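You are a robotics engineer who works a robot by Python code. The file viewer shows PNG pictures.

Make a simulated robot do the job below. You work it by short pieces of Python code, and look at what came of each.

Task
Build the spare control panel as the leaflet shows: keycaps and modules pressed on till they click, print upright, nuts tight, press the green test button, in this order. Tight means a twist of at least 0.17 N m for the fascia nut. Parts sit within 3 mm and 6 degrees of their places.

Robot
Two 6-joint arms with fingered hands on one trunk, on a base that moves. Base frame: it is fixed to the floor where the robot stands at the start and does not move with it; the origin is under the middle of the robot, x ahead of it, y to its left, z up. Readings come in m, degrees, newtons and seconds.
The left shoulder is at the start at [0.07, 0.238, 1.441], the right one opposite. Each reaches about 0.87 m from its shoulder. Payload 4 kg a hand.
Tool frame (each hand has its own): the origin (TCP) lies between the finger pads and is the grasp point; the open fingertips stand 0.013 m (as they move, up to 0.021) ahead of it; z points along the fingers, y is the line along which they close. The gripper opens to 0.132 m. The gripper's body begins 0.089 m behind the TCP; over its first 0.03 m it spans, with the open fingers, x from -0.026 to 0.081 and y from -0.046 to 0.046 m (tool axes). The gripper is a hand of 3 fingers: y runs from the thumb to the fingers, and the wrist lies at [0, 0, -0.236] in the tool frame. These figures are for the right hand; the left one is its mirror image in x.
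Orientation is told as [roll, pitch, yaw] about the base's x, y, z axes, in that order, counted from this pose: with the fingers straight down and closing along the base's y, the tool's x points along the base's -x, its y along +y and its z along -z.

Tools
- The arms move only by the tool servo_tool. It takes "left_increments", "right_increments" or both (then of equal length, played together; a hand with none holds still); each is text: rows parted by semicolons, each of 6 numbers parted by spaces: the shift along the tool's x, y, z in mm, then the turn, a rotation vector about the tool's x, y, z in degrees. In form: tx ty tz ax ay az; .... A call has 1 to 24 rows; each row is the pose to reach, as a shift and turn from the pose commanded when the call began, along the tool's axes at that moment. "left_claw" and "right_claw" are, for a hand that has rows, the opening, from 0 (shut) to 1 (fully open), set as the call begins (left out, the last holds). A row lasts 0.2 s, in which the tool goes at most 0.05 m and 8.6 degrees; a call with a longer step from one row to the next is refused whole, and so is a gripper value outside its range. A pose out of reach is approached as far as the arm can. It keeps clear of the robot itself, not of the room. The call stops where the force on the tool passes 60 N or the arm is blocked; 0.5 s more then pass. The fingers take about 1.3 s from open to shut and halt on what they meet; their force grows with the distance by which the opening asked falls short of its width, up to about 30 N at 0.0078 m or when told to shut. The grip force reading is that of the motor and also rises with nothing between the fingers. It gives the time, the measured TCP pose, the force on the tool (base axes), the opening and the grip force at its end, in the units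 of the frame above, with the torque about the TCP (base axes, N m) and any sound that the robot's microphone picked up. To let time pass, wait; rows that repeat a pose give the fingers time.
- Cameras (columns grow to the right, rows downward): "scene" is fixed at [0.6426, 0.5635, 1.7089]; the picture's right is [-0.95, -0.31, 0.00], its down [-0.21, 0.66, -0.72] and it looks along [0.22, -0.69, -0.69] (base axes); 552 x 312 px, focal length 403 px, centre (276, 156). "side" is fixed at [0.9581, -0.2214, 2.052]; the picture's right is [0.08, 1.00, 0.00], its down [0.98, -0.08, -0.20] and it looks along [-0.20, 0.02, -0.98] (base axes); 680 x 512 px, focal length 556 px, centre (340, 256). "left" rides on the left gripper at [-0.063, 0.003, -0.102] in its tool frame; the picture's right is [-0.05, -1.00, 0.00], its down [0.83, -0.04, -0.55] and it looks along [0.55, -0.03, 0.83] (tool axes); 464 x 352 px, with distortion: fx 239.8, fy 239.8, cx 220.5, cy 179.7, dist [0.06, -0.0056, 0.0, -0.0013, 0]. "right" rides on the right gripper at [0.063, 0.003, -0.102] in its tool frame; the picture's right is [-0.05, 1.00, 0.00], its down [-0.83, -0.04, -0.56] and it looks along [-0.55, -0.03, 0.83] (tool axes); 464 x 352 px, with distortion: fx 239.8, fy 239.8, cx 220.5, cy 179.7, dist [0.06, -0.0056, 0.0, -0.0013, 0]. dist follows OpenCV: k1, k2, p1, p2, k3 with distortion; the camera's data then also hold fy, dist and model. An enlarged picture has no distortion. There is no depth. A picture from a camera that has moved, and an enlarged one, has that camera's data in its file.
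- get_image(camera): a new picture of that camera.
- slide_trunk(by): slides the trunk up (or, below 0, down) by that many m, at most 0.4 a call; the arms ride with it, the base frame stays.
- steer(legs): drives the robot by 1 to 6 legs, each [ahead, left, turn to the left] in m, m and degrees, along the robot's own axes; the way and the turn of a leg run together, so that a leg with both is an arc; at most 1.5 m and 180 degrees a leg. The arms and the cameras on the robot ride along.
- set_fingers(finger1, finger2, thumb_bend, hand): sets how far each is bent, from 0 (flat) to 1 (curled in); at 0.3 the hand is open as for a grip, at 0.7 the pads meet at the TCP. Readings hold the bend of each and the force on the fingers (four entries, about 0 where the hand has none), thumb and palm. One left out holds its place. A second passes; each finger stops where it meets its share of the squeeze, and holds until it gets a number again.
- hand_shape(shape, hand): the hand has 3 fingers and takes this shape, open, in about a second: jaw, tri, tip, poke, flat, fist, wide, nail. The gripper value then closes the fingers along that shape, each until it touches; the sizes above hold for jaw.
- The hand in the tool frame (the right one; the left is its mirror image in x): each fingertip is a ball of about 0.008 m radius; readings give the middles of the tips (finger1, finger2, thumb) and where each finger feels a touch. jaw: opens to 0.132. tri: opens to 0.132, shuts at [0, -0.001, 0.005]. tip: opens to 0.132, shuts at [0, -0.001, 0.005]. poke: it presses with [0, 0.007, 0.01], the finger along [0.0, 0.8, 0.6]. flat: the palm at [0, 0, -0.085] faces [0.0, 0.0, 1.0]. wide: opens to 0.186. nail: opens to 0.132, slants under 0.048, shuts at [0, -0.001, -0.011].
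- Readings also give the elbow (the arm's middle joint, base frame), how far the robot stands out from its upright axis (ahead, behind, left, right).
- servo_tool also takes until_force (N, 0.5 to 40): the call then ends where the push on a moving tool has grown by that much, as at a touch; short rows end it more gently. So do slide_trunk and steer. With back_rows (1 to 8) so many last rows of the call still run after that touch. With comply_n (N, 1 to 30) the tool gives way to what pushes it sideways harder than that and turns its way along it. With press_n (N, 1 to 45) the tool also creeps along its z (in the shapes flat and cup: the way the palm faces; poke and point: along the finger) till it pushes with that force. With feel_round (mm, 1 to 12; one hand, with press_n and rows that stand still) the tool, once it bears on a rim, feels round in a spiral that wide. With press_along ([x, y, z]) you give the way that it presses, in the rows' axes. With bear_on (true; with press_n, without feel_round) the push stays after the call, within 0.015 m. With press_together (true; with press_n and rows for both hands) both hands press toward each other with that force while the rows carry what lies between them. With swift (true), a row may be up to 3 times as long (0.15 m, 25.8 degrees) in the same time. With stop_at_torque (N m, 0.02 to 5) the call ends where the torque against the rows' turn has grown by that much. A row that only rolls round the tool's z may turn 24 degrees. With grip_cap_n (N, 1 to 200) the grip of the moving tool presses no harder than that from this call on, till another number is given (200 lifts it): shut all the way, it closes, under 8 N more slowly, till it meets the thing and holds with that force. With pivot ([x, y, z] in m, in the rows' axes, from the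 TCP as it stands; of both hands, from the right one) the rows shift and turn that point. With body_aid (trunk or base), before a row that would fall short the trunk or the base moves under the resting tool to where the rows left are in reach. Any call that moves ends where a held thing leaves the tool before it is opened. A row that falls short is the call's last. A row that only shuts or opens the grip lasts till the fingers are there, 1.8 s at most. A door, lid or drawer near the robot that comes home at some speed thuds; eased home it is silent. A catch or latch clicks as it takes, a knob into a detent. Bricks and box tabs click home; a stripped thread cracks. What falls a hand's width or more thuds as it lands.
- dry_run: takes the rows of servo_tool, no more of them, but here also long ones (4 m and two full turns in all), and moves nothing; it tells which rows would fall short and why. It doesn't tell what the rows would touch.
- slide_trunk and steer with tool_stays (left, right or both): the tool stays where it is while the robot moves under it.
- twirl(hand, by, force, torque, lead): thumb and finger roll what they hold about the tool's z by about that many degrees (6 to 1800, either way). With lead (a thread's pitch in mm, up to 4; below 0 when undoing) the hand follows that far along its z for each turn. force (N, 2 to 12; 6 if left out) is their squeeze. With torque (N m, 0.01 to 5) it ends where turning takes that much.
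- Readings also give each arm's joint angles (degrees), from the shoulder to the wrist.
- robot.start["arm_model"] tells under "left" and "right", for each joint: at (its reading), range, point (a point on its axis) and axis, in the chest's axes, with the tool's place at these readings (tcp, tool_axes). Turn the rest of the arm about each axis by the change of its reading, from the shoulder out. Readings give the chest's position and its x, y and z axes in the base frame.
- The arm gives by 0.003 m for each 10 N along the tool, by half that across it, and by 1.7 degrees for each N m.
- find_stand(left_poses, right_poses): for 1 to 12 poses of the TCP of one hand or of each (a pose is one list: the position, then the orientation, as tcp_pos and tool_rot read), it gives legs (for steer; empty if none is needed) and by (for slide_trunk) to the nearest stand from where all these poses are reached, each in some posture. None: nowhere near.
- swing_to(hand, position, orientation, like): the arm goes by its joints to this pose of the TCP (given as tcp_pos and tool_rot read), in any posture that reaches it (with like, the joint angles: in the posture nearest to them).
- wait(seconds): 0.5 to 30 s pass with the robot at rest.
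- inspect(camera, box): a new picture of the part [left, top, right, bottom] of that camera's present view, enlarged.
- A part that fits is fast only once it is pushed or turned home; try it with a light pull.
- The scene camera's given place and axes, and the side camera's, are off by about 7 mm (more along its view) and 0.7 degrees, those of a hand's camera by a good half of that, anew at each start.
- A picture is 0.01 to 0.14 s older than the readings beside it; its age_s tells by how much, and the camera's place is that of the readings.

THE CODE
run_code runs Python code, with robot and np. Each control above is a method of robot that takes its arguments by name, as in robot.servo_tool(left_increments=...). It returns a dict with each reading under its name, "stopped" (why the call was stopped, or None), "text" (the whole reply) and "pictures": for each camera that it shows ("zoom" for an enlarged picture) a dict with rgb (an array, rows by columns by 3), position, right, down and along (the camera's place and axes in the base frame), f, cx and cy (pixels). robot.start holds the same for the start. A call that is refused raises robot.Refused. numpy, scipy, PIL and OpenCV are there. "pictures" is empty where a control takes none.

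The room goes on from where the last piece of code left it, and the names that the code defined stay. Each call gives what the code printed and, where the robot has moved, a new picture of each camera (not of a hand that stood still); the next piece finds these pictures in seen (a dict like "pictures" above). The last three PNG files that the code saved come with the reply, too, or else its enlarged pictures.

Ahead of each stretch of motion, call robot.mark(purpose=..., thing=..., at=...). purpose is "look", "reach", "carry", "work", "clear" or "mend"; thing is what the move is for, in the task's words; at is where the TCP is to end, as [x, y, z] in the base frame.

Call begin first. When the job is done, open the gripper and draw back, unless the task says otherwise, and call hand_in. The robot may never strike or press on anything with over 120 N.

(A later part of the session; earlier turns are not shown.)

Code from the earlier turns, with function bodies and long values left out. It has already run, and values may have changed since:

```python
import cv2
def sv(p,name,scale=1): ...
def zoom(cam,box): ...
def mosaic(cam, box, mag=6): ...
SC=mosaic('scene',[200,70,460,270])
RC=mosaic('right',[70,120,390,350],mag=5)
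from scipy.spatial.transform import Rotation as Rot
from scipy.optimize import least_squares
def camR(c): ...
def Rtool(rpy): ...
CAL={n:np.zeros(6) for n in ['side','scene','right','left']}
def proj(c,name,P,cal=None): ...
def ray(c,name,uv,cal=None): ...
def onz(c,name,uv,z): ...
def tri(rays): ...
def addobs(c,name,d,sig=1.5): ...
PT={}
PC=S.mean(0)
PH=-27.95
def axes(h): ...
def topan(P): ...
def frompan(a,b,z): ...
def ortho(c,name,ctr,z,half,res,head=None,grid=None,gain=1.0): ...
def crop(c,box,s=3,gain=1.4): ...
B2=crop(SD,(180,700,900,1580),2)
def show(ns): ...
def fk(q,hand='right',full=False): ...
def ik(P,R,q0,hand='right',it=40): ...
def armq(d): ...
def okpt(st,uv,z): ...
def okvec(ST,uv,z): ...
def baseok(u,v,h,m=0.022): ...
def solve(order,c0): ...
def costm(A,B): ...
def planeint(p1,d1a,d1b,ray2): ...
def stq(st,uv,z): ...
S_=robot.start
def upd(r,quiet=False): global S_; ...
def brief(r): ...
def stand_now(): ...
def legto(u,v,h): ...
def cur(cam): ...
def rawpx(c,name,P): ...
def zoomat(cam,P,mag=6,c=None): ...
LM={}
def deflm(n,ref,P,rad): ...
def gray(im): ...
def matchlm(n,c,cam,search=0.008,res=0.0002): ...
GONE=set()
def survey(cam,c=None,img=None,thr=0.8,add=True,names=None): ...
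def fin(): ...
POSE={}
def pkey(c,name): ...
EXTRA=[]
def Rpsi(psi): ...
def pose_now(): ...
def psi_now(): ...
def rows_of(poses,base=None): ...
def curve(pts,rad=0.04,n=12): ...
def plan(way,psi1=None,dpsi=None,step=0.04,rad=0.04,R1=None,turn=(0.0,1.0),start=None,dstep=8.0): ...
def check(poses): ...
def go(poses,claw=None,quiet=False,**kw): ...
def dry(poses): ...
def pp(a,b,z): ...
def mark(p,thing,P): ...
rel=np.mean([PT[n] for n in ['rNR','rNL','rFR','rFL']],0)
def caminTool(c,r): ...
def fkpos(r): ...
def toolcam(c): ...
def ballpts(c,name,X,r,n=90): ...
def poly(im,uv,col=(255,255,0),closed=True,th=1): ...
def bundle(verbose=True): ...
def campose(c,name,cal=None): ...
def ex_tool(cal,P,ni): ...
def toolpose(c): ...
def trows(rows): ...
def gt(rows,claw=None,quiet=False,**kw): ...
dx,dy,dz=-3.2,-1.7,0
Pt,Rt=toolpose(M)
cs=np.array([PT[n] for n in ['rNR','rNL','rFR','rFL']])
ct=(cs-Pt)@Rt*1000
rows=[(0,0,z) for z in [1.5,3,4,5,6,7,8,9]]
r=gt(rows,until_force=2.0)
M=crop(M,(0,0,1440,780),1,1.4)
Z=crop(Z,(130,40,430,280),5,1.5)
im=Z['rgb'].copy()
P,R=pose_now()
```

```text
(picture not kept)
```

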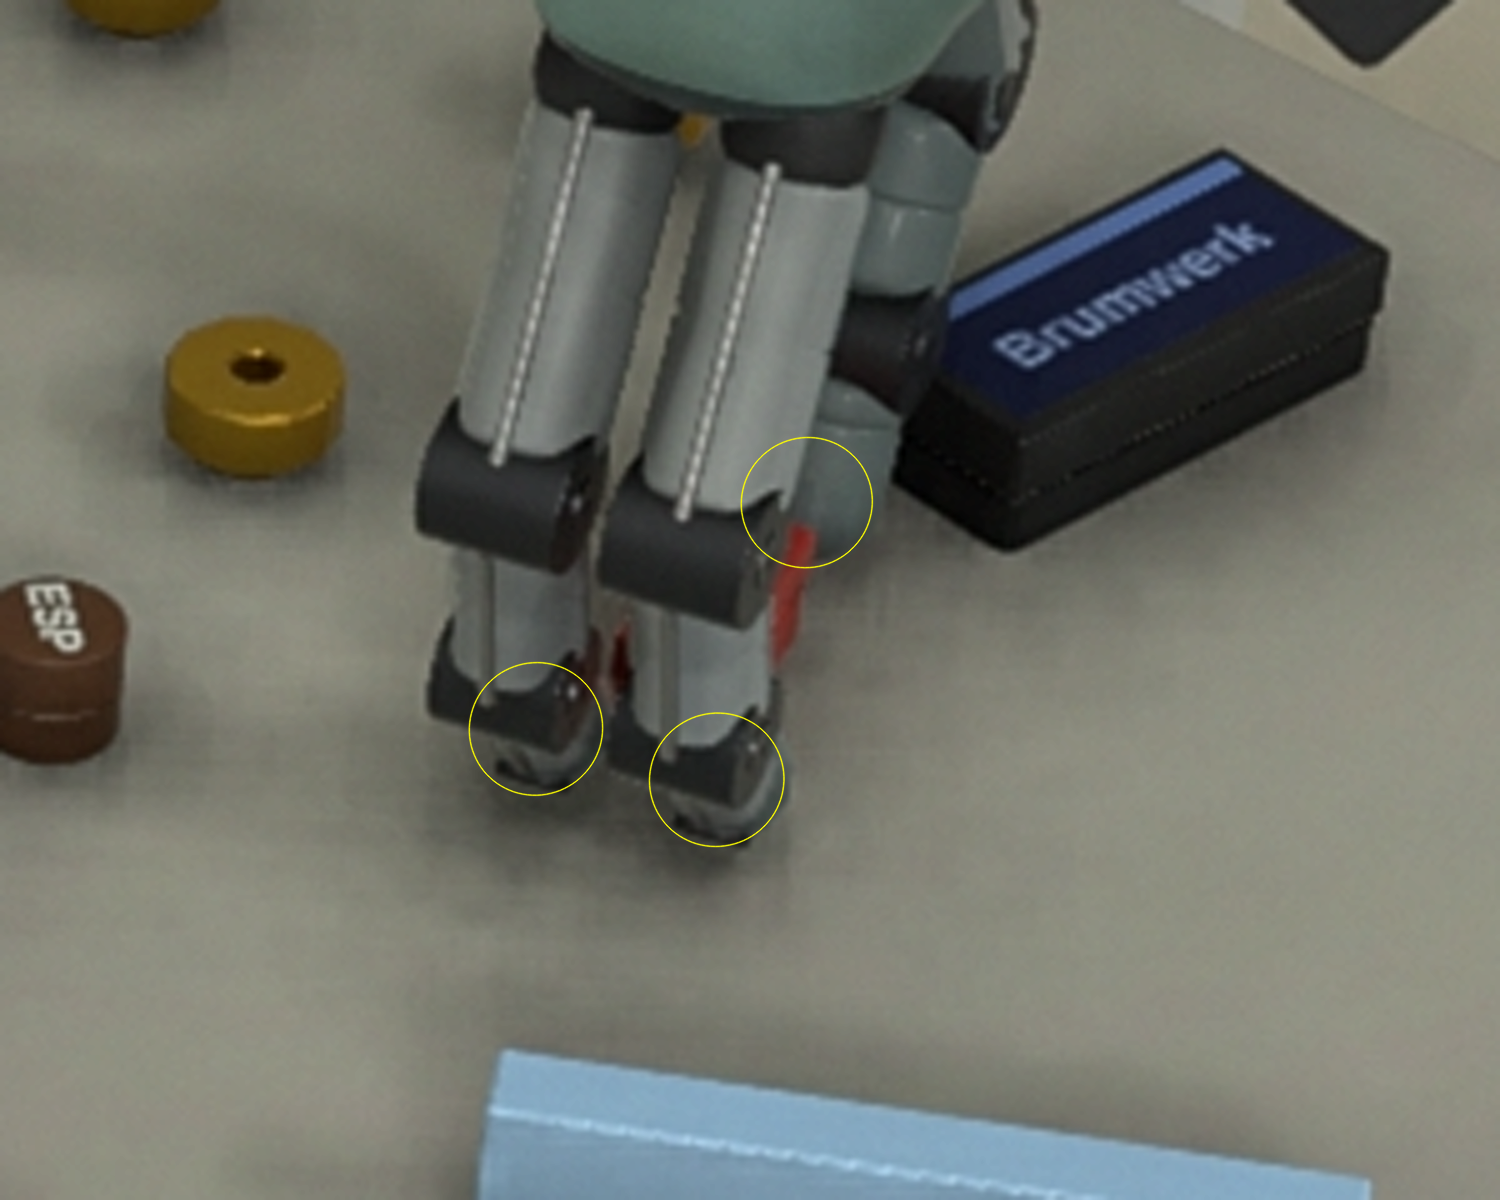

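```python
addobs(M,'right',{'rNR':(492,358),'rFR':(511,492),'rFL':(889,475),'rNL':(895,339)},sig=2.5)
bundle(False)
Pt,Rt=toolpose(M); print('tool',topan(Pt)*1000,'reading',topan(pose_now()[0])*1000)
cs=np.array([PT[n] for n in ['rNR','rNL','rFR','rFL']]); ct=(cs-Pt)@Rt*1000; print(ct.mean(0))
Mpre=M
r=gt([(0,0,z) for z in [1,2,3,4,5]],until_force=2.0); print(r['right_finger forces'])
M=mosaic('right',[110,110,350,240]); M=crop(M,(0,0,1440,780),1,1.4); sv(M,'a.png')
```

```text
tool [277.1599 243.0787 814.1506] reading [278.7418 243.1094 815.5   ]
[-0.4008 -0.4628 -4.1866]
t 11.2 stop stopped in row 2 (right hand): the force on the tool changed by as much as was asked; the commanded pose now lies on the row's line, as far along as the tool got | pan [279.1 243.  814.9] rpy [0.1, 0.1] psi 16.9 F [0.0, -0.6, 1.0] T [0.03, 0.06, -0.02] w 0.0403 gf 0.0 q [-23.1, 53.9, 0.0, 58.5, 71.0, -51.9, -91.7] H 1.4411
   extra {'right_touch': [None, [-0.0142, 0.0286, 0.0143], None], "right joints allow a turn about the tool's z of": [260.0, -80.0], 'stopped in row 2 (right hand)': "the force on the tool changed by as much as was asked; the commanded pose now lies on the row's line, as far along as the tool got"}
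[0.3, 0.5, 0.1, 0.0, 0.0, 0.0]
at 11 s; pictures: scene, side, a.png
```

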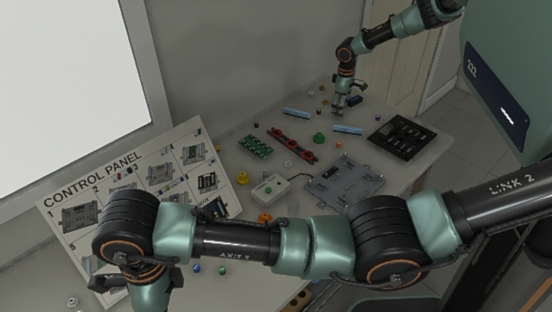

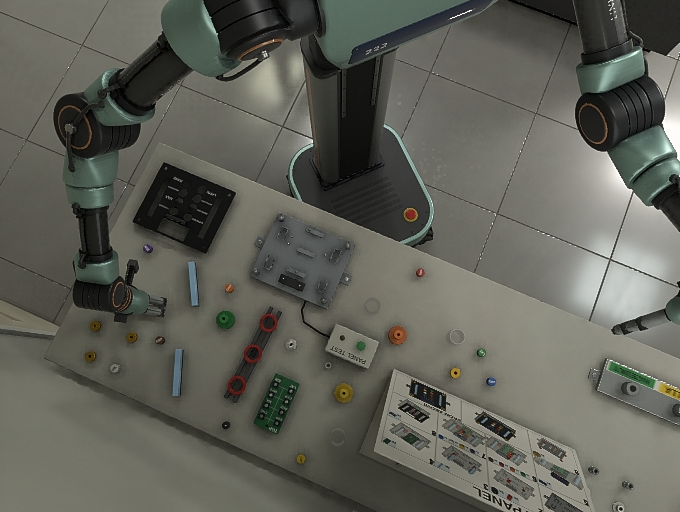

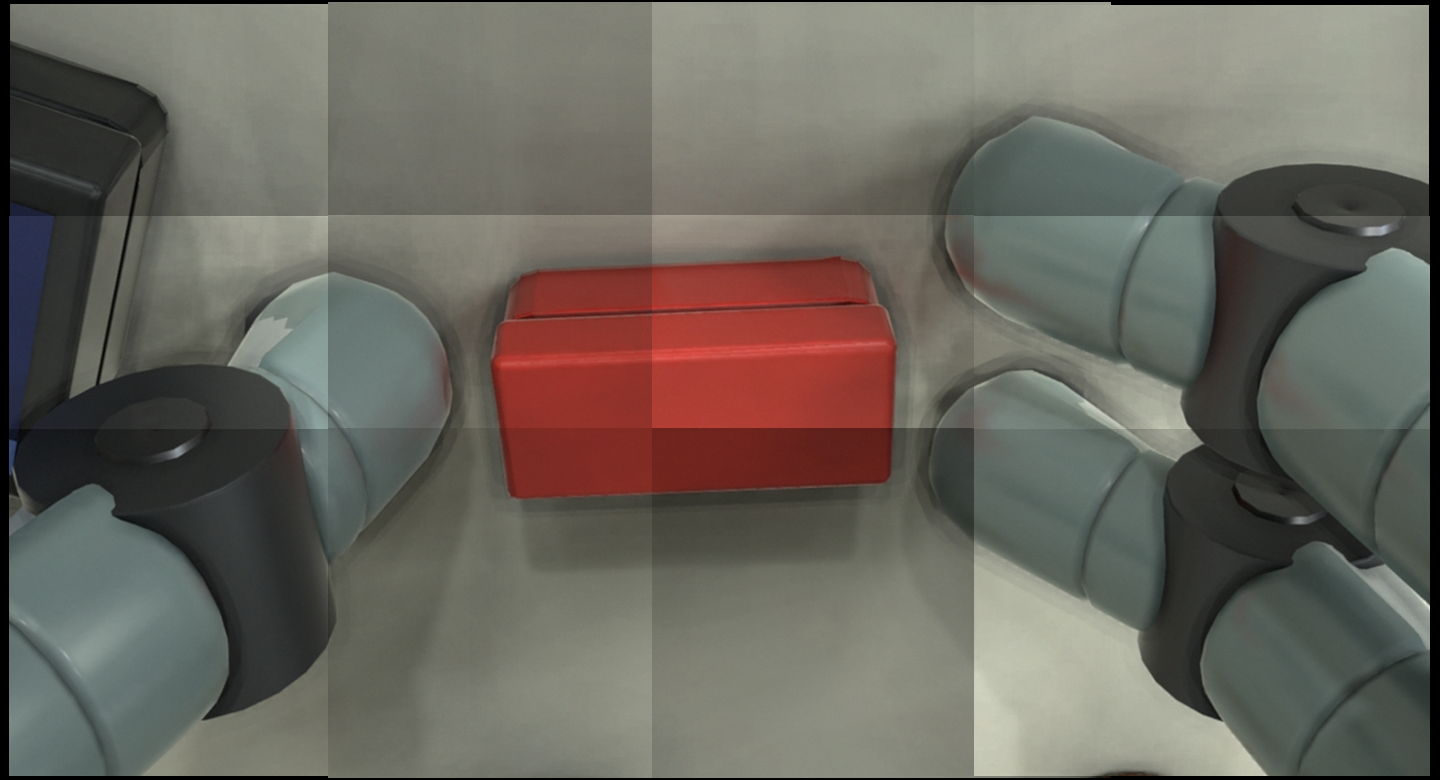

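```python
def tipfit():
    # inner-edge silhouette points: (camera, tip centre, pixel, kind)
    D=[]
    t0=np.array(robot.start['right_fingertips']); t0=np.array([[.012,.074,.005],[-.012,.074,.005],[0,-.075,.004]])
    for uv in [(1468,95),(1480,60),(1478,135)]: D.append((toolcam(RC),t0[0],uv,0))
    for uv in [(1408,305),(1420,272),(1420,345)]: D.append((toolcam(RC),t0[1],uv,0))
    for uv in [(130,290),(118,250),(118,335)]: D.append((toolcam(RC),t0[2],uv,1))
    t1=np.array([[.012,.0284,.005],[-.012,.0284,.005],[0,-.0288,.004]])
    for uv in [(948,228),(965,170),(975,290),(1000,138)]: D.append((toolcam(Mpre),t1[0],uv,0))
    for uv in [(931,462),(945,415),(955,520),(985,383)]: D.append((toolcam(Mpre),t1[1],uv,0))
    for uv in [(453,390),(437,330),(432,455),(390,288)]: D.append((toolcam(Mpre),t1[2],uv,1))
    def f(x):
        cal={'right':np.r_[x[:3],CAL['right'][3:]]}; r=[]
        for c,t,uv,k in D:
            p,d=ray(c,'right',uv,cal); r.append((np.linalg.norm(np.cross(t-p,d))-x[3+k])*1000)
        return np.r_[r,(x[3:]-0.008)*300]
    s=least_squares(f,np.r_[CAL['right'][:3],.008,.008],x_scale=.001); print(s.x*1000,np.round(s.fun,2))
tipfit()
print('bar bottoms',topan(tri([ray(crop(SC,(480,70,1010,410),3),'scene',(525,690)),ray(B2,'side',(1123,1115))])),topan(tri([ray(crop(SC,(480,70,1010,410),3),'scene',(1468,973)),ray(B2,'side',(1272,82))])))
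show(['rNR','rFL','dNL','LESP','nut2','b1NL','b2NL'])
```

```text
[-2.8192 -2.4046  3.9023  7.7031  8.7168] [ 0.3   0.74 -0.39 -0.05  0.34 -0.65 -0.19 -0.21  0.04  0.07 -0.29  0.33 -0.55  0.08  0.14 -0.14  0.06  0.01 -0.06  0.46  0.01 -0.09  0.22]
bar bottoms [0.1594 0.2924 0.8046] [0.2215 0.1068 0.8051]
rNR [294.4 241.7 818.6]
rFL [260.4 245.5 818.1]
dNL [323.6 233.  821.4]
LESP [214.1 294.9 819.6]
nut2 [274.6 313.5 816.4]
b1NL [221.4 107.1 827.8]
b2NL [159.7 292.6 827. ]
at 11 s; pictures: none, as the robot has not moved
```

```python
addobs(M,'right',{'rNR':(492,365),'rFR':(511,498),'rFL':(891,482),'rNL':(896,346)},sig=2.5)
RCAL=np.array([-2.75,-2.55,4.6])/1000
EXTRA[:]=[lambda cal,P,ni:(cal[2][:3]-RCAL)/0.0003]
bundle()
Pt,Rt=toolpose(M); print('tool',topan(Pt)*1000,'reading',topan(pose_now()[0])*1000)
cs=np.array([PT[n] for n in ['rNR','rNL','rFR','rFL']]); ct=(cs-Pt)@Rt*1000; print(ct,ct.mean(0))
show(['rNR','rFL','dNL','LESP','nut2','b1NL','b2NL','stNR','stNL','stFR','stFL','plNR','plNL','plFR'])
```

```text
side [ 4.2   2.26 -1.88] [ 0.31  0.04 -0.15] +- [2.1 2.2 1.7]
scene [-2.48  0.91  1.75] [ 0.49 -0.1   0.51] +- [1.7 2.  1.8]
right [-2.79 -2.54  4.51] [-0.13  0.34  0.04] +- [0.3 0.3 0.3]
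rms 0.3280965390787556 [('side', 'Lpcb2', array([ 3.4, -0.8]))]
  pose right [-0.63  0.06 -0.4 ] [-0.01  0.01  0.02]
  pose left [-0.27 -0.22  0.07] [ 0.01 -0.02 -0.02]
  pose right [ 0.22  0.01 -0.56] [-0.01  0.03 -0.01]
  pose right [-0.06  0.37  0.19] [-0.01 -0.02 -0.  ]
  pose right [ 0.53 -0.2  -0.16] [0.03 0.02 0.01]
  pose right [-0.49 -0.56 -0.1 ] [ 0.01 -0.01  0.  ]
tool [276.9603 242.7683 813.72  ] reading [279.1475 242.985  814.9   ]
[[  4.6789 -15.4536  -1.5923]
 [  4.6951  15.8563  -1.4854]
 [ -8.7942 -15.5673  -1.0473]
 [ -8.7684  15.9857  -1.0712]] [-2.0472  0.2053 -1.299 ]
rNR [293.1 242.8 815.3]
rFL [259.1 246.5 814.8]
dNL [322.3 234.1 818.1]
LESP [212.8 295.9 816.3]
nut2 [273.2 314.6 813.1]
b1NL [220.1 108.1 824.5]
b2NL [158.3 293.6 823.8]
stNR [ 81.1 -63.1 838.4]
stNL [-84.7 -63.3 839.1]
stFR [ 81.3  72.7 838. ]
stFL [-85.3  71.9 839.1]
plNR [ 94.7 -76.6 812. ]
plNL [-97.6 -77.5 811.2]
plFR [ 94.2  85.7 811.5]
at 11 s; pictures: none, as the robot has not moved
```

```python
def repan():
    global PC,PH
    S=np.array([PT[n] for n in ['stNR','stNL','stFR','stFL']]); PC=S.mean(0)
    up=(S[2]+S[3]-S[0]-S[1]); lf_=(S[1]+S[3]-S[0]-S[2])
    PH=(np.degrees(np.arctan2(up[1],up[0]))*.4+(np.degrees(np.arctan2(lf_[1],lf_[0]))-90)*.6); print(PC,PH)
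repan()
r=gt([(-2.0,-0.6,-3.0)])
r=gt([(0,0,0)],claw=0.0); print(r['right_fingertips'],r['right_finger forces'])
M=mosaic('right',[130,110,330,240]); M=crop(M,(0,0,1200,780),1,1.4); sv(M,'a.png')
```

```text
[ 0.7017 -0.2819  0.8386] -27.817481354737495
t 11.7 stop None | pan [280.9 241.4 817.8] rpy [0.0, 0.2] psi 16.7 F [-0.7, 0.6, 0.6] T [0.0, -0.01, 0.03] w 0.041 gf 0.0 q [-23.0, 54.3, 0.0, 58.6, 71.2, -52.3, -91.6] H 1.4411
   extra {"right joints allow a turn about the tool's z of": [260.0, -80.0]}
t 12.8 stop None | pan [281.  241.5 817.9] rpy [0.0, 0.2] psi 16.7 F [0.7, 1.0, -0.3] T [-0.02, -0.03, 0.0] w 0.0257 gf 21.1 q [-23.0, 54.3, 0.0, 58.6, 71.2, -52.3, -91.6] H 1.4411
   extra {'left_mean force': [0.17, -0.07, -0.12], 'right_mean force': [0.1, 0.43, 0.17], 'right_touch': [[0.0079, 0.0191, 0.0055], [-0.0066, 0.0184, 0.0039], [0.0006, -0.0132, 0.0039]], "right joints allow a turn about the tool's z of": [260.0, -80.0]}
[[0.0127, 0.0217, 0.0042], [-0.0124, 0.0179, 0.004], [0.0001, -0.0198, 0.0026]] [11.4, 4.7, 0.1, 0.0, 11.7, 0.1]
at 13 s; pictures: scene, right, side, a.png
```

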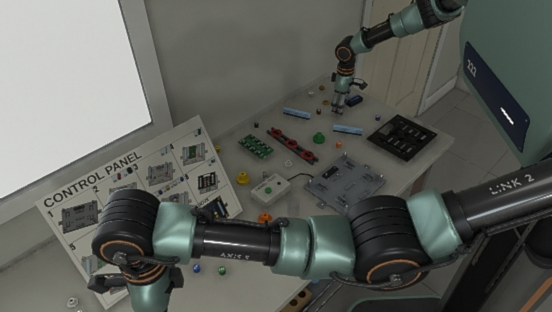

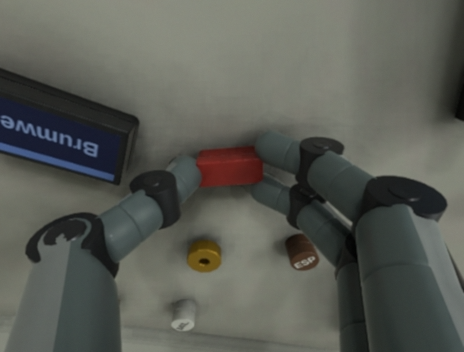

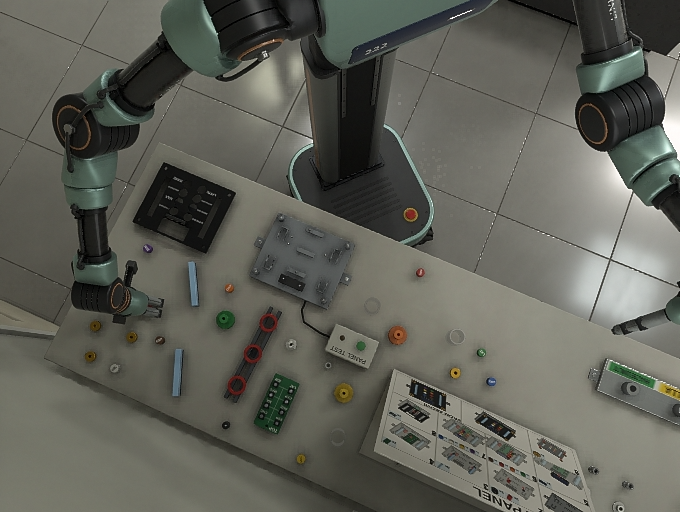

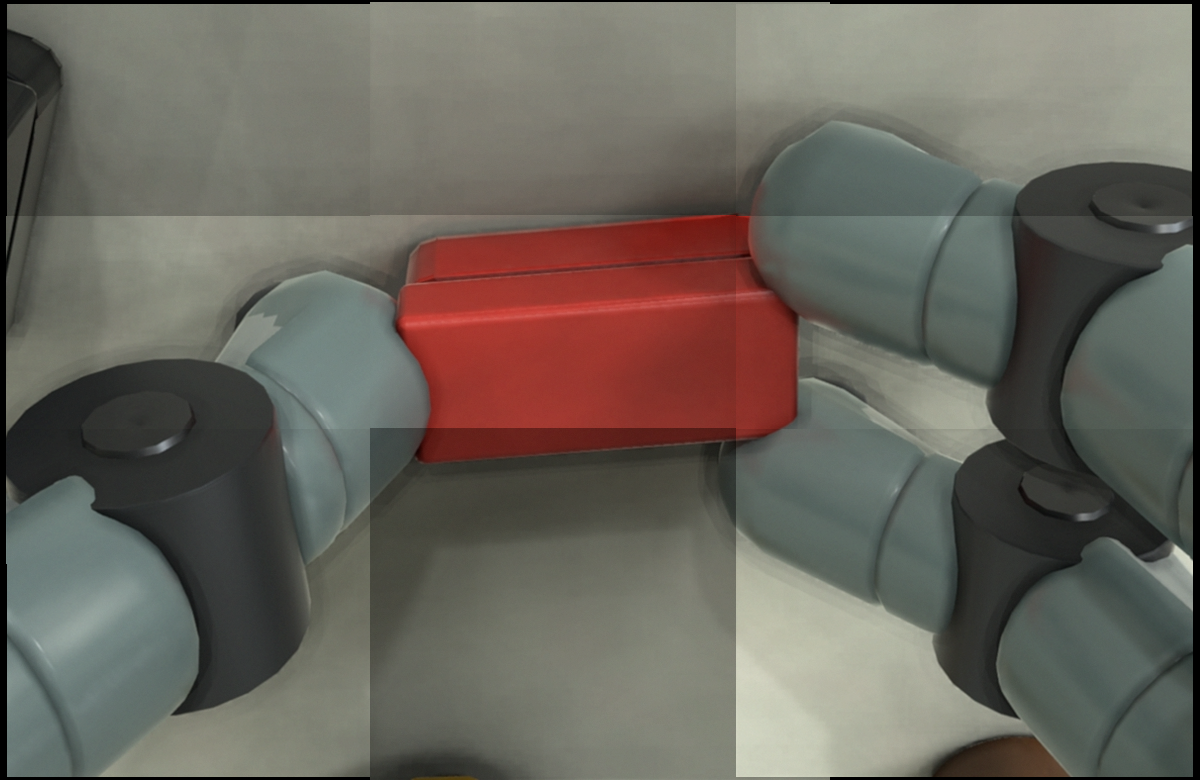

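```python
ps=plan([pp(278,238,868),pp(150,90,875),pp(44.4,-31,862)],psi1=-90,rad=0.05,turn=(0.1,0.97)); ok=check(ps)
t=robot.dry_run(right_increments=rows_of(ps))['text']; print(t)
if ok and 'short' not in t:
    mark('carry','red module',ps[-1][0]); r=go(ps); print(r['right_fingertips'],r['right_finger forces'])
    M=mosaic('right',[40,20,424,300],mag=4); M=crop(M,(0,0,1536,1120),1,1.3); sv(M,'a.png')
```

```text
rows 16 ik err 0.0000 qmin [-49.  16.   0.  63.  13. -80. -88.] qmax [-27.  71.   0. 119.  78. -42.  56.] qend [-38.  16.   0. 119.  13. -80.  56.]
every row is in reach
right fingertips at the last pose, as now bent (base frame): [[0.676, -0.307, 0.855], [0.661, -0.327, 0.856], [0.634, -0.299, 0.857]]
t 17.2 stop None | pan [ 47.8 -34.3 861.3] rpy [0.0, 0.0] psi -89.9 F [0.0, -0.9, -0.2] T [-0.02, 0.02, 0.01] w 0.0169 gf 20.8 q [-39.4, 16.6, 0.0, 120.0, 13.0, -79.5, 55.8] H 1.44
   extra {'right_touch': [[0.0068, 0.0161, 0.0061], [-0.0067, 0.0152, 0.0059], [-0.0004, -0.0045, 0.0028]], "right joints allow a turn about the tool's z of": [110.0, -220.0]}
[[0.0125, 0.0154, 0.005], [-0.0123, 0.0135, 0.0037], [0.0007, -0.0107, 0.0025]] [27.6, 28.8, 0.0, 0.0, 15.0, 0.0]
at 17 s; pictures: scene, right, side, a.png
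```

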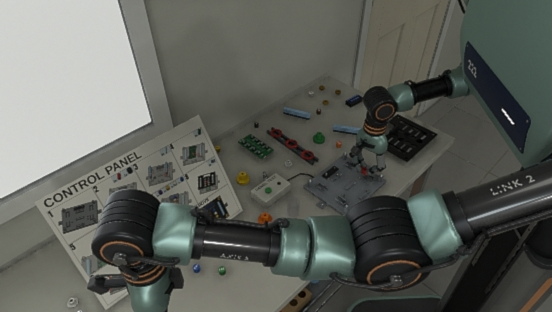

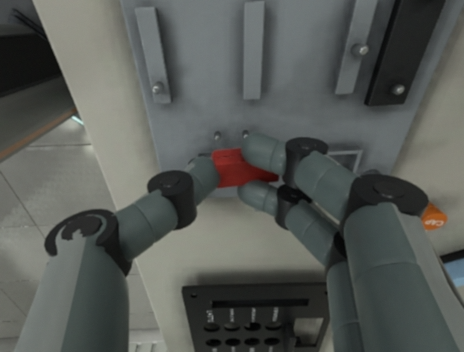

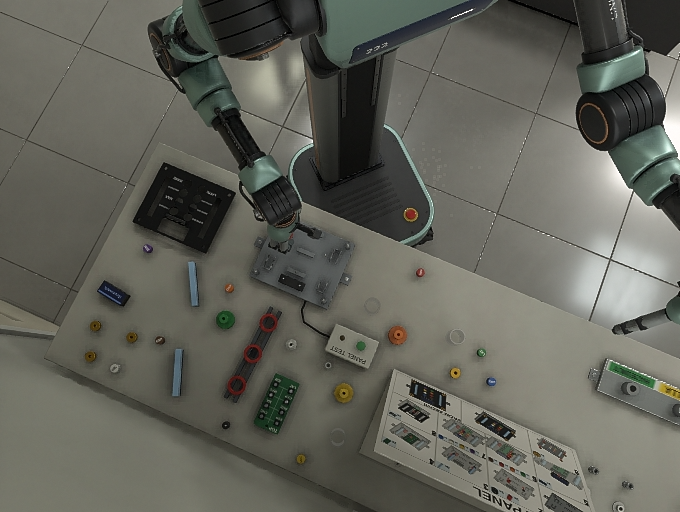

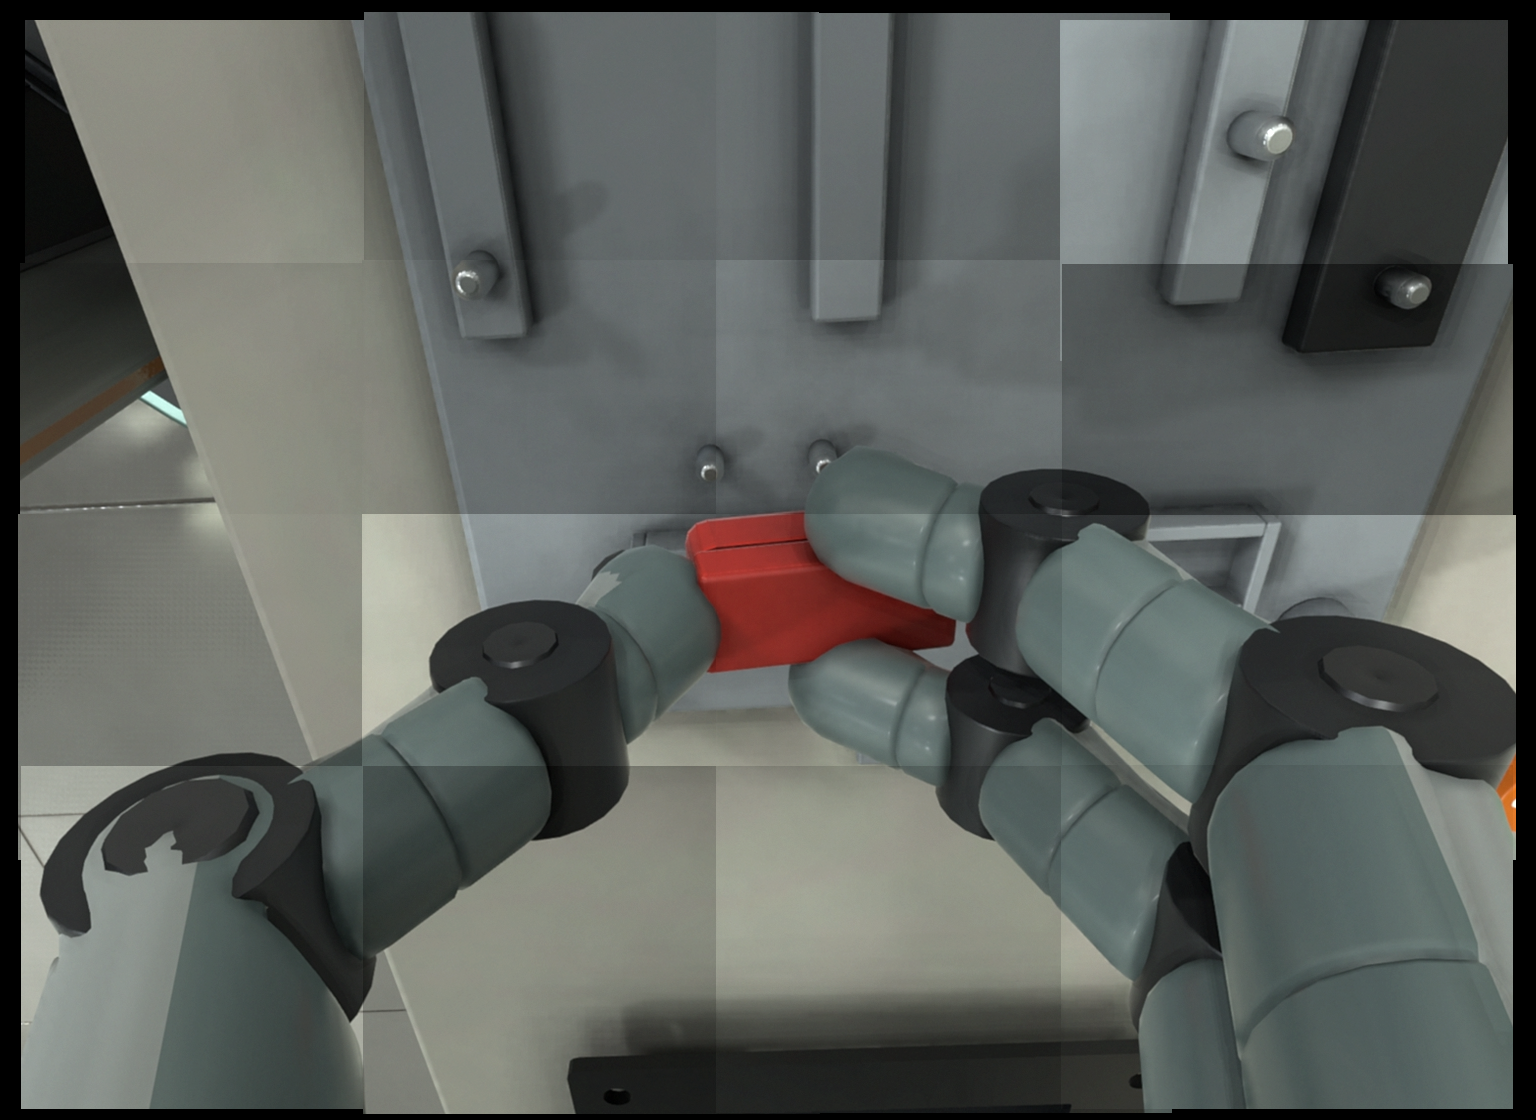

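```python
addobs(M,'right',{'pcbN':(467,285),'pcbF':(1278,138),'dspR':(1416,293),'rel1':(710,475),'rel2':(825,468),'midR':(813,320),'dbNR':(1301,351),'dbFR':(1435,344),'uFRi':(1281,521)},sig=2)
M2=mosaic('right',[170,115,300,215]); M2=crop(M2,(0,0,780,600),2,1.4); sv(M2,'a.png')
Z=zoomat('scene',pose_now()[0]); Z=crop(Z,(130,40,430,280),5,1.5); sv(Z,'b.png')
survey('right'); bundle(); show(['pcbN','pcbF','dspR','dspL','rel1','rel2','midR','dbNR','dbFR','uFRi'])
```

```text
right LCAP 0.96 (-1.8,-2.1); Llatte 0.92 (-3.6,-0.3); Lesp 0.92 (-3.4,-1.1)
side [ 4.08  1.63 -2.11] [ 0.27  0.06 -0.15] +- [2.  1.9 1.5]
scene [-2.05  0.83  1.3 ] [ 0.48 -0.13  0.54] +- [1.6 1.8 1.6]
right [-2.74 -2.57  4.49] [-0.18  0.39  0.06] +- [0.3 0.3 0.3]
rms 0.3289934737779242 [('side', 'Lpcb2', array([ 3.3, -0.8]))]
  pose left [-0.29 -0.23  0.05] [ 0.02 -0.03 -0.02]
  pose right [ 0.23 -0.09 -0.46] [-0.    0.03 -0.  ]
  pose right [0.   0.28 0.34] [-0.   -0.02 -0.  ]
  pose right [ 0.6  -0.28 -0.01] [0.04 0.02 0.02]
  pose right [-0.42 -0.64 -0.02] [ 0.01 -0.01  0.  ]
  pose right [ 0.24  0.42 -0.62] [-0.05  0.03 -0.  ]
pcbN [ 12.  -69.2 826.9]
pcbF [ -0.2  32.7 826.8]
dspR [ 19.9  57.7 824.6]
dspL [-20.1  57.6 824.5]
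rel1 [ 44.  -39.1 819.1]
rel2 [ 44.1 -21.1 818.1]
midR [ 21.3 -23.  818.2]
dbNR [ 29.2  48.2 818.1]
dbFR [ 29.2  67.4 818.2]
uFRi [ 57.1  52.7 818.3]
at 17 s; pictures: a.png, b.png, z.png
```

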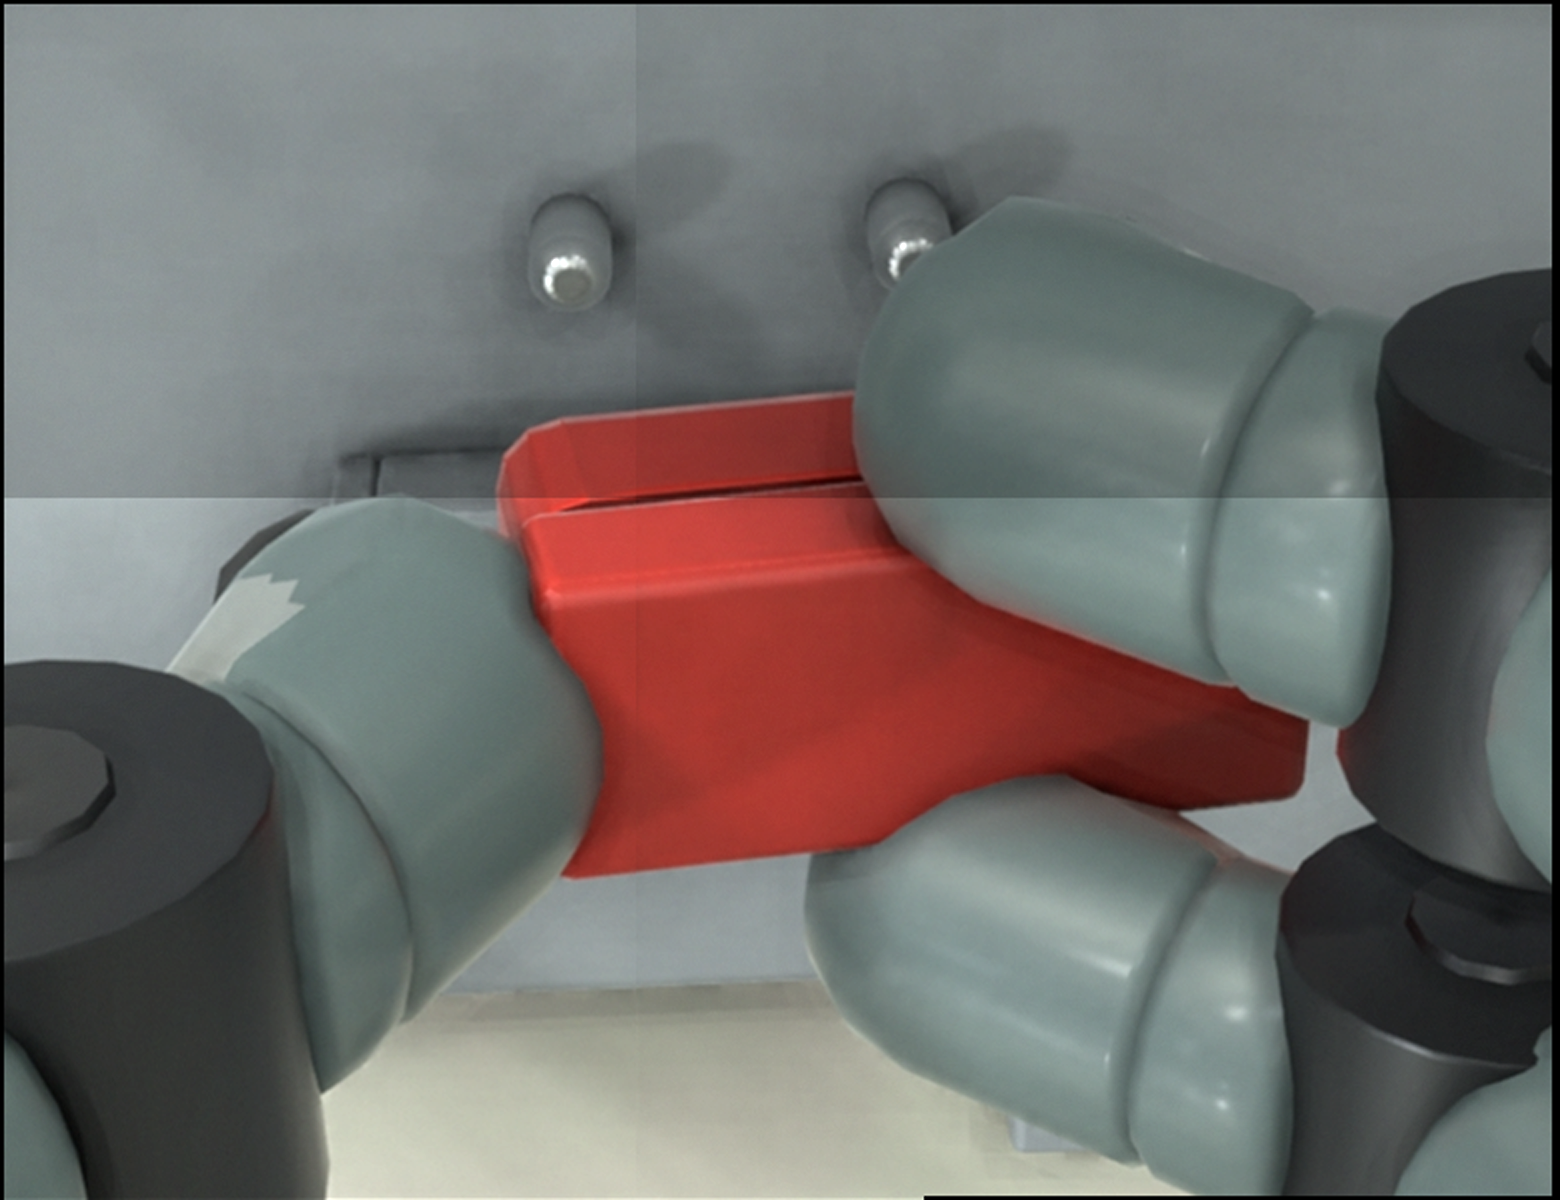

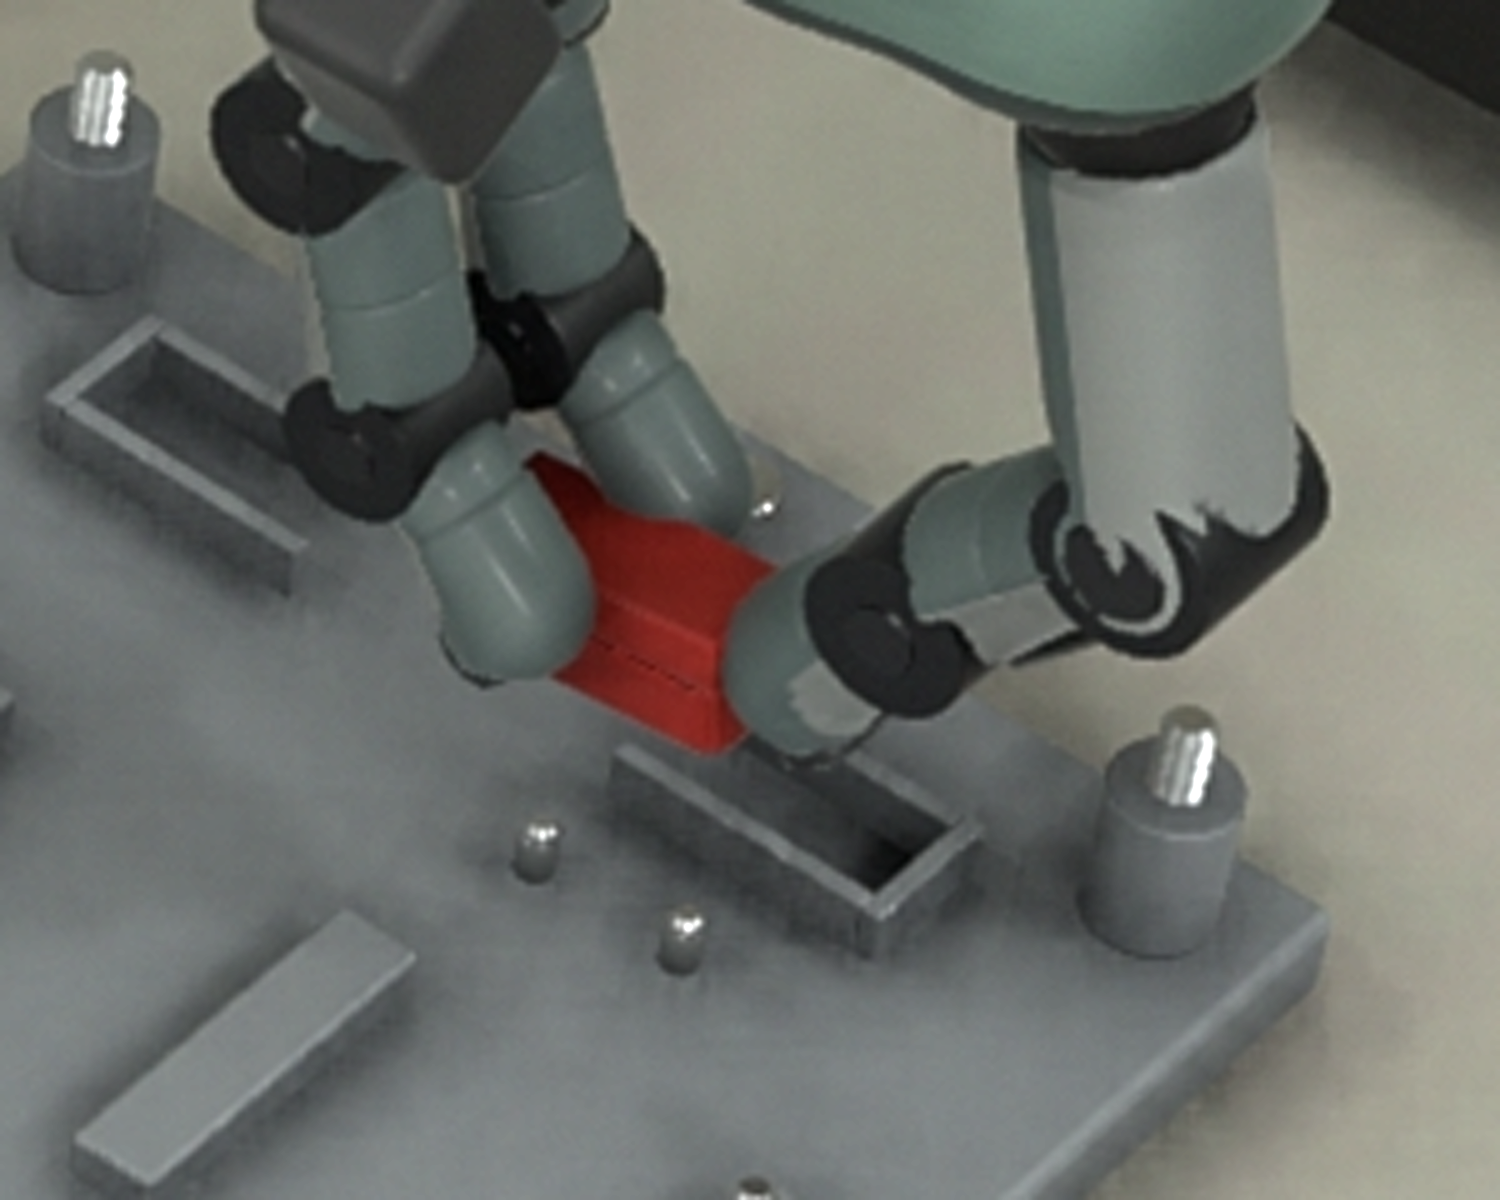

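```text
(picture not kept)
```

```python
addobs(Z,'scene',{'rel1':(686,916),'rel2':(541,829),'stNR':(1190,722),'stFR':(105,66),'uNRi':(877,918),'uFRi':(48,400),'uFRo':(152,317),'midR':(416,957),'midL':(148,1184)},sig=4)
addobs(M2,'right',{'rel1':(571,287)},sig=3)
bundle(False)
def fitpose(obs,P0,R0,extra0=(),prior=None,verbose=True):
    # obs: (cam,name,uv,sigma_mm,model) ; model: point (3,) or line (2,3) in mm, or a function of the extra parameters
    ry=[ray(o[0],o[1],o[2]) for o in obs]
    def f(x):
        P=P0+R0@x[:3]/1000; R=R0@Rot.from_rotvec(x[3:6],degrees=True).as_matrix(); r=[]
        for o,(p,d) in zip(obs,ry):
            m=o[4](x[6:]) if callable(o[4]) else o[4]; m=P+np.array(m,float)@R.T/1000
            if m.ndim==1:
                a=np.cross(d,[0,0,1.]); a/=np.linalg.norm(a); b=np.cross(d,a); r+=[(m-p)@a*1000/o[3],(m-p)@b*1000/o[3]]
            else:
                n=np.cross(d,m[1]-m[0]); n/=np.linalg.norm(n); r.append((m[0]-p)@n*1000/o[3])
        pr=np.array(prior if prior is not None else [20,20,20,20,20,20]+[5]*len(extra0),float)
        return np.r_[r,(x-np.r_[np.zeros(6),extra0])/pr]
    s=least_squares(f,np.r_[np.zeros(6),extra0]); x=s.x; sg=np.sqrt(np.diag(np.linalg.inv(s.jac.T@s.jac)))
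    if verbose: print('fit',np.round(x,2),'+-',np.round(sg,2),'res',np.round(s.fun[:-len(x)],1))
    return P0+R0@x[:3]/1000,R0@Rot.from_rotvec(x[3:6],degrees=True).as_matrix(),x
Pt,Rt=toolpose(M2); print('tool',topan(Pt)*1000,Rot.from_matrix(Rpsi(-90).T@Rt).as_rotvec(degrees=True))
a,b=6.73,15.7
LN=lambda x,z:[[x,-10,z],[x,10,z]]
ob=[(M2,'right',uv,.12,LN(a,0)) for uv in [(560,597),(900,560)]]+[(M2,'right',uv,.1,LN(-a-.1,0)) for uv in [(580,879),(860,848),(1190,809),(1290,797)]]
ob+=[(M2,'right',(1303,797),.2,[-a,b,0]),(M2,'right',(566,879),.2,[-a,-b,0]),(M2,'right',(546,598),.25,[a,-b,0])]
ob+=[(M2,'right',uv,.1,lambda e:LN(7,e[0])) for uv in [(560,513),(860,483)]]+[(M2,'right',uv,.1,lambda e:LN(6.8,e[1])) for uv in [(565,418),(850,392)]]
ob+=[(Z,'scene',(720,658),.35,[a,-b,0]),(Z,'scene',(540,453),.35,[-a,b,0]),(Z,'scene',(600,598),.25,LN(a,0))]+[(Z,'scene',uv,.2,LN(-a,0)) for uv in [(700,527),(775,568)]]
ob+=[(Z,'scene',uv,.2,lambda e:LN(7,e[0])) for uv in [(597,641),(695,687)]]+[(Z,'scene',uv,.2,lambda e:LN(6.8,e[1])) for uv in [(556,679),(708,753)]]
Po,Ro,x=fitpose(ob,Pt,Rt,extra0=[6.5,14])
bot=Po+Ro@np.array([0,0,0.014]); tgt=(PT['rel1']+PT['rel2'])/2
print('bottom',topan(bot)*1000,'target',topan(tgt)*1000,'in tool',(tgt-bot)@Rt*1000,'pins',(PT['rel1']-Pt)@Rt*1000,(PT['rel2']-Pt)@Rt*1000)
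show(['plNR','plNL','plFR','rel1','rel2'])
```

```text
tool [ 44.8306 -35.1842 860.6004] [ 0.0228  0.1011 -0.0802]
fit [ 0.55 11.13  0.29  7.7   0.75  0.55  5.85 13.91] +- [0.17 0.13 0.24 0.71 0.59 0.49 0.14 0.19] res [-0.5 -0.2  0.3 -0.3  0.1  0.3 -0.1  0.6  1.5 -0.3  0.6  0.1  0.  -0.4  1.6  0.5 -1.9 -2.4 -1.3 -0.1  2.4 -2.3 -0.5  0.9 -0.4 -0.9 -2. ]
bottom [ 44.0559 -25.9326 846.4336] target [ 44.072  -30.0616 818.6808] in tool [-0.0593 -4.1179 27.7543] pins [ 0.7035 -3.8246 41.4541] [ 0.6514 14.1053 42.3834]
plNR [ 96.1 -81.4 811.8]
plNL [-96.2 -81.8 811.3]
plFR [ 96.   81.  811.4]
rel1 [ 44.1 -39.  819.1]
rel2 [ 44.1 -21.1 818.2]
at 17 s; pictures: none, as the robot has not moved
```

```python
def match2(ref,refcam,P,c,cam,rad=0.004,search=0.004,res=0.0001,blur=1.5):
    z=P[2]; k=int(round(rad/res)); s=int(round(search/res))
    T=gray(ortho(ref,refcam,P,z,k*res,res)); I=gray(ortho(c,cam,P,z,(k+s)*res,res))
    T=cv2.GaussianBlur(T,(0,0),blur); I=cv2.GaussianBlur(I,(0,0),blur)
    yy,xx=np.mgrid[:2*k,:2*k]; Mk=(((xx-k+.5)**2+(yy-k+.5)**2)<k*k).astype(np.float32)
    R=np.nan_to_num(cv2.matchTemplate(I,T,cv2.TM_CCOEFF_NORMED,mask=Mk),nan=0,posinf=0,neginf=0); R[np.abs(R)>1.001]=0
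    j,i=np.unravel_index(R.argmax(),R.shape)
    if not(0<i<2*s and 0<j<2*s): return None,0,None
    dx=.5*(R[j,i-1]-R[j,i+1])/(R[j,i-1]-2*R[j,i]+R[j,i+1]); dy=.5*(R[j-1,i]-R[j+1,i])/(R[j-1,i]-2*R[j,i]+R[j+1,i])
    v,u=axes(PH); off=np.array([(i+dx-s)*res,-(j+dy-s)*res]); return proj(c,cam,P+off[0]*u+off[1]*v),R[j,i],off
def pnp(ms,verbose=True):
    # ms: (camera dict, 3D point, pixel, sigma mm, label); sets the pose correction of the present hand-camera pose
    c=ms[0][0]; key=pkey(c,'right')
    def f(x):
        POSE[key]=x; r=[]
        for z,X,uv,s,_ in ms:
            r+=list((proj(z,'right',X)-uv)/z['f']*np.linalg.norm(X-z['position'])*1000/s)
        return np.r_[r,x/np.r_[[.0009]*3,[np.radians(.1)]*3]]
    s=least_squares(f,np.zeros(6),x_scale=1e-3,loss='cauchy',f_scale=2.5); r=f(s.x)[:-6].reshape(-1,2)
    if verbose: print('pnp',np.round(s.x[:3]*1000,2),np.round(np.degrees(s.x[3:]),2),' '.join('%s(%.1f,%.1f)'%(m[4],*(e*m[3])) for m,e in zip(ms,r)))
    return toolpose(c)
def inimg(c,cam,P,m=12):
    uv=proj(c,cam,P); H,W=c['rgb'].shape[:2]; return m<uv[0]<W-m and m<uv[1]<H-m
def locate(ref=None,names=(),lms=True,thr=0.8,rad=0.0035):
    c=cur('right'); ms=[]; POSE.pop(pkey(c,'right'),None)
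    for n in names:
        X=PT[n] if isinstance(n,str) else n
        if not inimg(ref,'right',X): continue
        z=zoomat('right',X,c=c,mag=4)
        if z is None or not inimg(z,'right',X): continue
        uv,s,off=match2(ref,'right',X,z,'right',rad=rad)
        if s>thr: ms.append((z,X,uv,0.15,str(n) if isinstance(n,str) else 'p'))
    if lms:
        for n in LM:
            if n in GONE or np.linalg.norm(PT[n]-c['position'])>0.33: continue
            z=zoomat('right',PT[n],c=c,mag=4 if np.linalg.norm(PT[n]-c['position'])<0.22 else 6)
            if z is None or not inimg(z,'right',PT[n]): continue
            uv,s,off=matchlm(n,z,'right',search=0.006)
            if s>0.85: ms.append((z,PT[n],uv,0.2,n))
    fin()
    if not ms: print('no landmarks'); return toolpose(c)
    Pt,Rt=pnp(ms); print('tool',np.round(topan(Pt)*1000,2),'psi %.2f'%(np.degrees(np.arctan2(-Rt[0,1],Rt[1,1]))-PH),'reading',np.round(topan(pose_now()[0])*1000,1)); return Pt,Rt
REF=M
# in-hand pose
hp=Rt.T@(Po-Pt); hR=Rt.T@Ro
def toolfor(Pobj,Robj): R=Robj@hR.T; return Pobj-R@hp,R
ZPL=0.8113
Pg,Rg=toolfor(pp(44.07,-30.06,ZPL*1000+7.3+3+14),Rpsi(-90))
ps=plan([Pg],R1=Rg,start=(Pt,Rt),step=0.012,dstep=4); print(len(ps),topan(Pg)*1000)
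mark('carry','red module',Pg)
r=upd(robot.servo_tool(right_increments=rows_of(ps,base=(Pt,Rt)))); print(r['right_fingertips'],r['right_finger forces'])
Pt,Rt=locate(REF,['pcbN','pcbF','dspR','midR','dbNR','dbFR'])
print('obj top',topan(Pt+Rt@hp)*1000, Rot.from_matrix(Rpsi(-90).T@Rt@hR).as_rotvec(degrees=True))
def boxwire(im,c,cam,P,R,a,b,h,col=(255,255,0)):
    for z in (0,h): poly(im,proj(c,cam,P+np.array([[a,b,z],[a,-b,z],[-a,-b,z],[-a,b,z]])@R.T/1000),col)
M2=mosaic('right',[170,115,300,215]); M2=crop(M2,(0,0,780,600),1.5,1.4); im=M2['rgb'].copy(); boxwire(im,M2,'right',Pt+Rt@hp,Rt@hR,6.8,15.8,14); sv(im,'a.png')
Z=zoomat('scene',pose_now()[0]); Z=crop(Z,(180,70,400,250),5,1.5); im=Z['rgb'].copy(); boxwire(im,Z,'scene',Pt+Rt@hp,Rt@hR,6.8,15.8,14); sv(im,'b.png')
```

```text
4 [ 44.7293 -41.1261 834.4061]
t 18.5 stop None | pan [ 47.2 -38.6 833.2] rpy [8.0, -1.1] psi -89.5 F [-0.5, -0.8, -0.2] T [-0.01, 0.0, -0.01] w 0.0168 gf 21.4 q [-41.2, 6.4, 0.0, 115.9, -2.2, -70.3, 52.1] H 1.44
   extra {'right_touch': [[0.0069, 0.0159, 0.0059], [-0.0067, 0.015, 0.0052], [0.0, -0.0044, 0.0028]], "right joints allow a turn about the tool's z of": [120.0, -220.0]}
[[0.0125, 0.0154, 0.005], [-0.0123, 0.0135, 0.0037], [0.0007, -0.0107, 0.0025]] [27.6, 28.4, 0.1, 0.1, 14.8, 0.0]
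pnp [ 0.1  -0.43  0.34] [-0.02 -0.13 -0.  ] pcbN(0.0,0.0) pcbF(-0.0,-0.0) dspR(-0.0,-0.0) midR(-0.0,-0.1) dbNR(0.7,0.0) dbFR(-0.1,0.0) LCAP(-0.0,-0.1) Llatte(0.0,0.1) Lesp(-0.1,-0.0)
tool [ 44.59 -39.43 833.01] psi -89.39 reading [ 47.2 -38.6 833.2]
obj top [ 43.9313 -28.3724 834.2554] [-0.2575 -0.1639  0.0227]
at 18 s; pictures: scene, right, side, z.png, a.png, b.png
```

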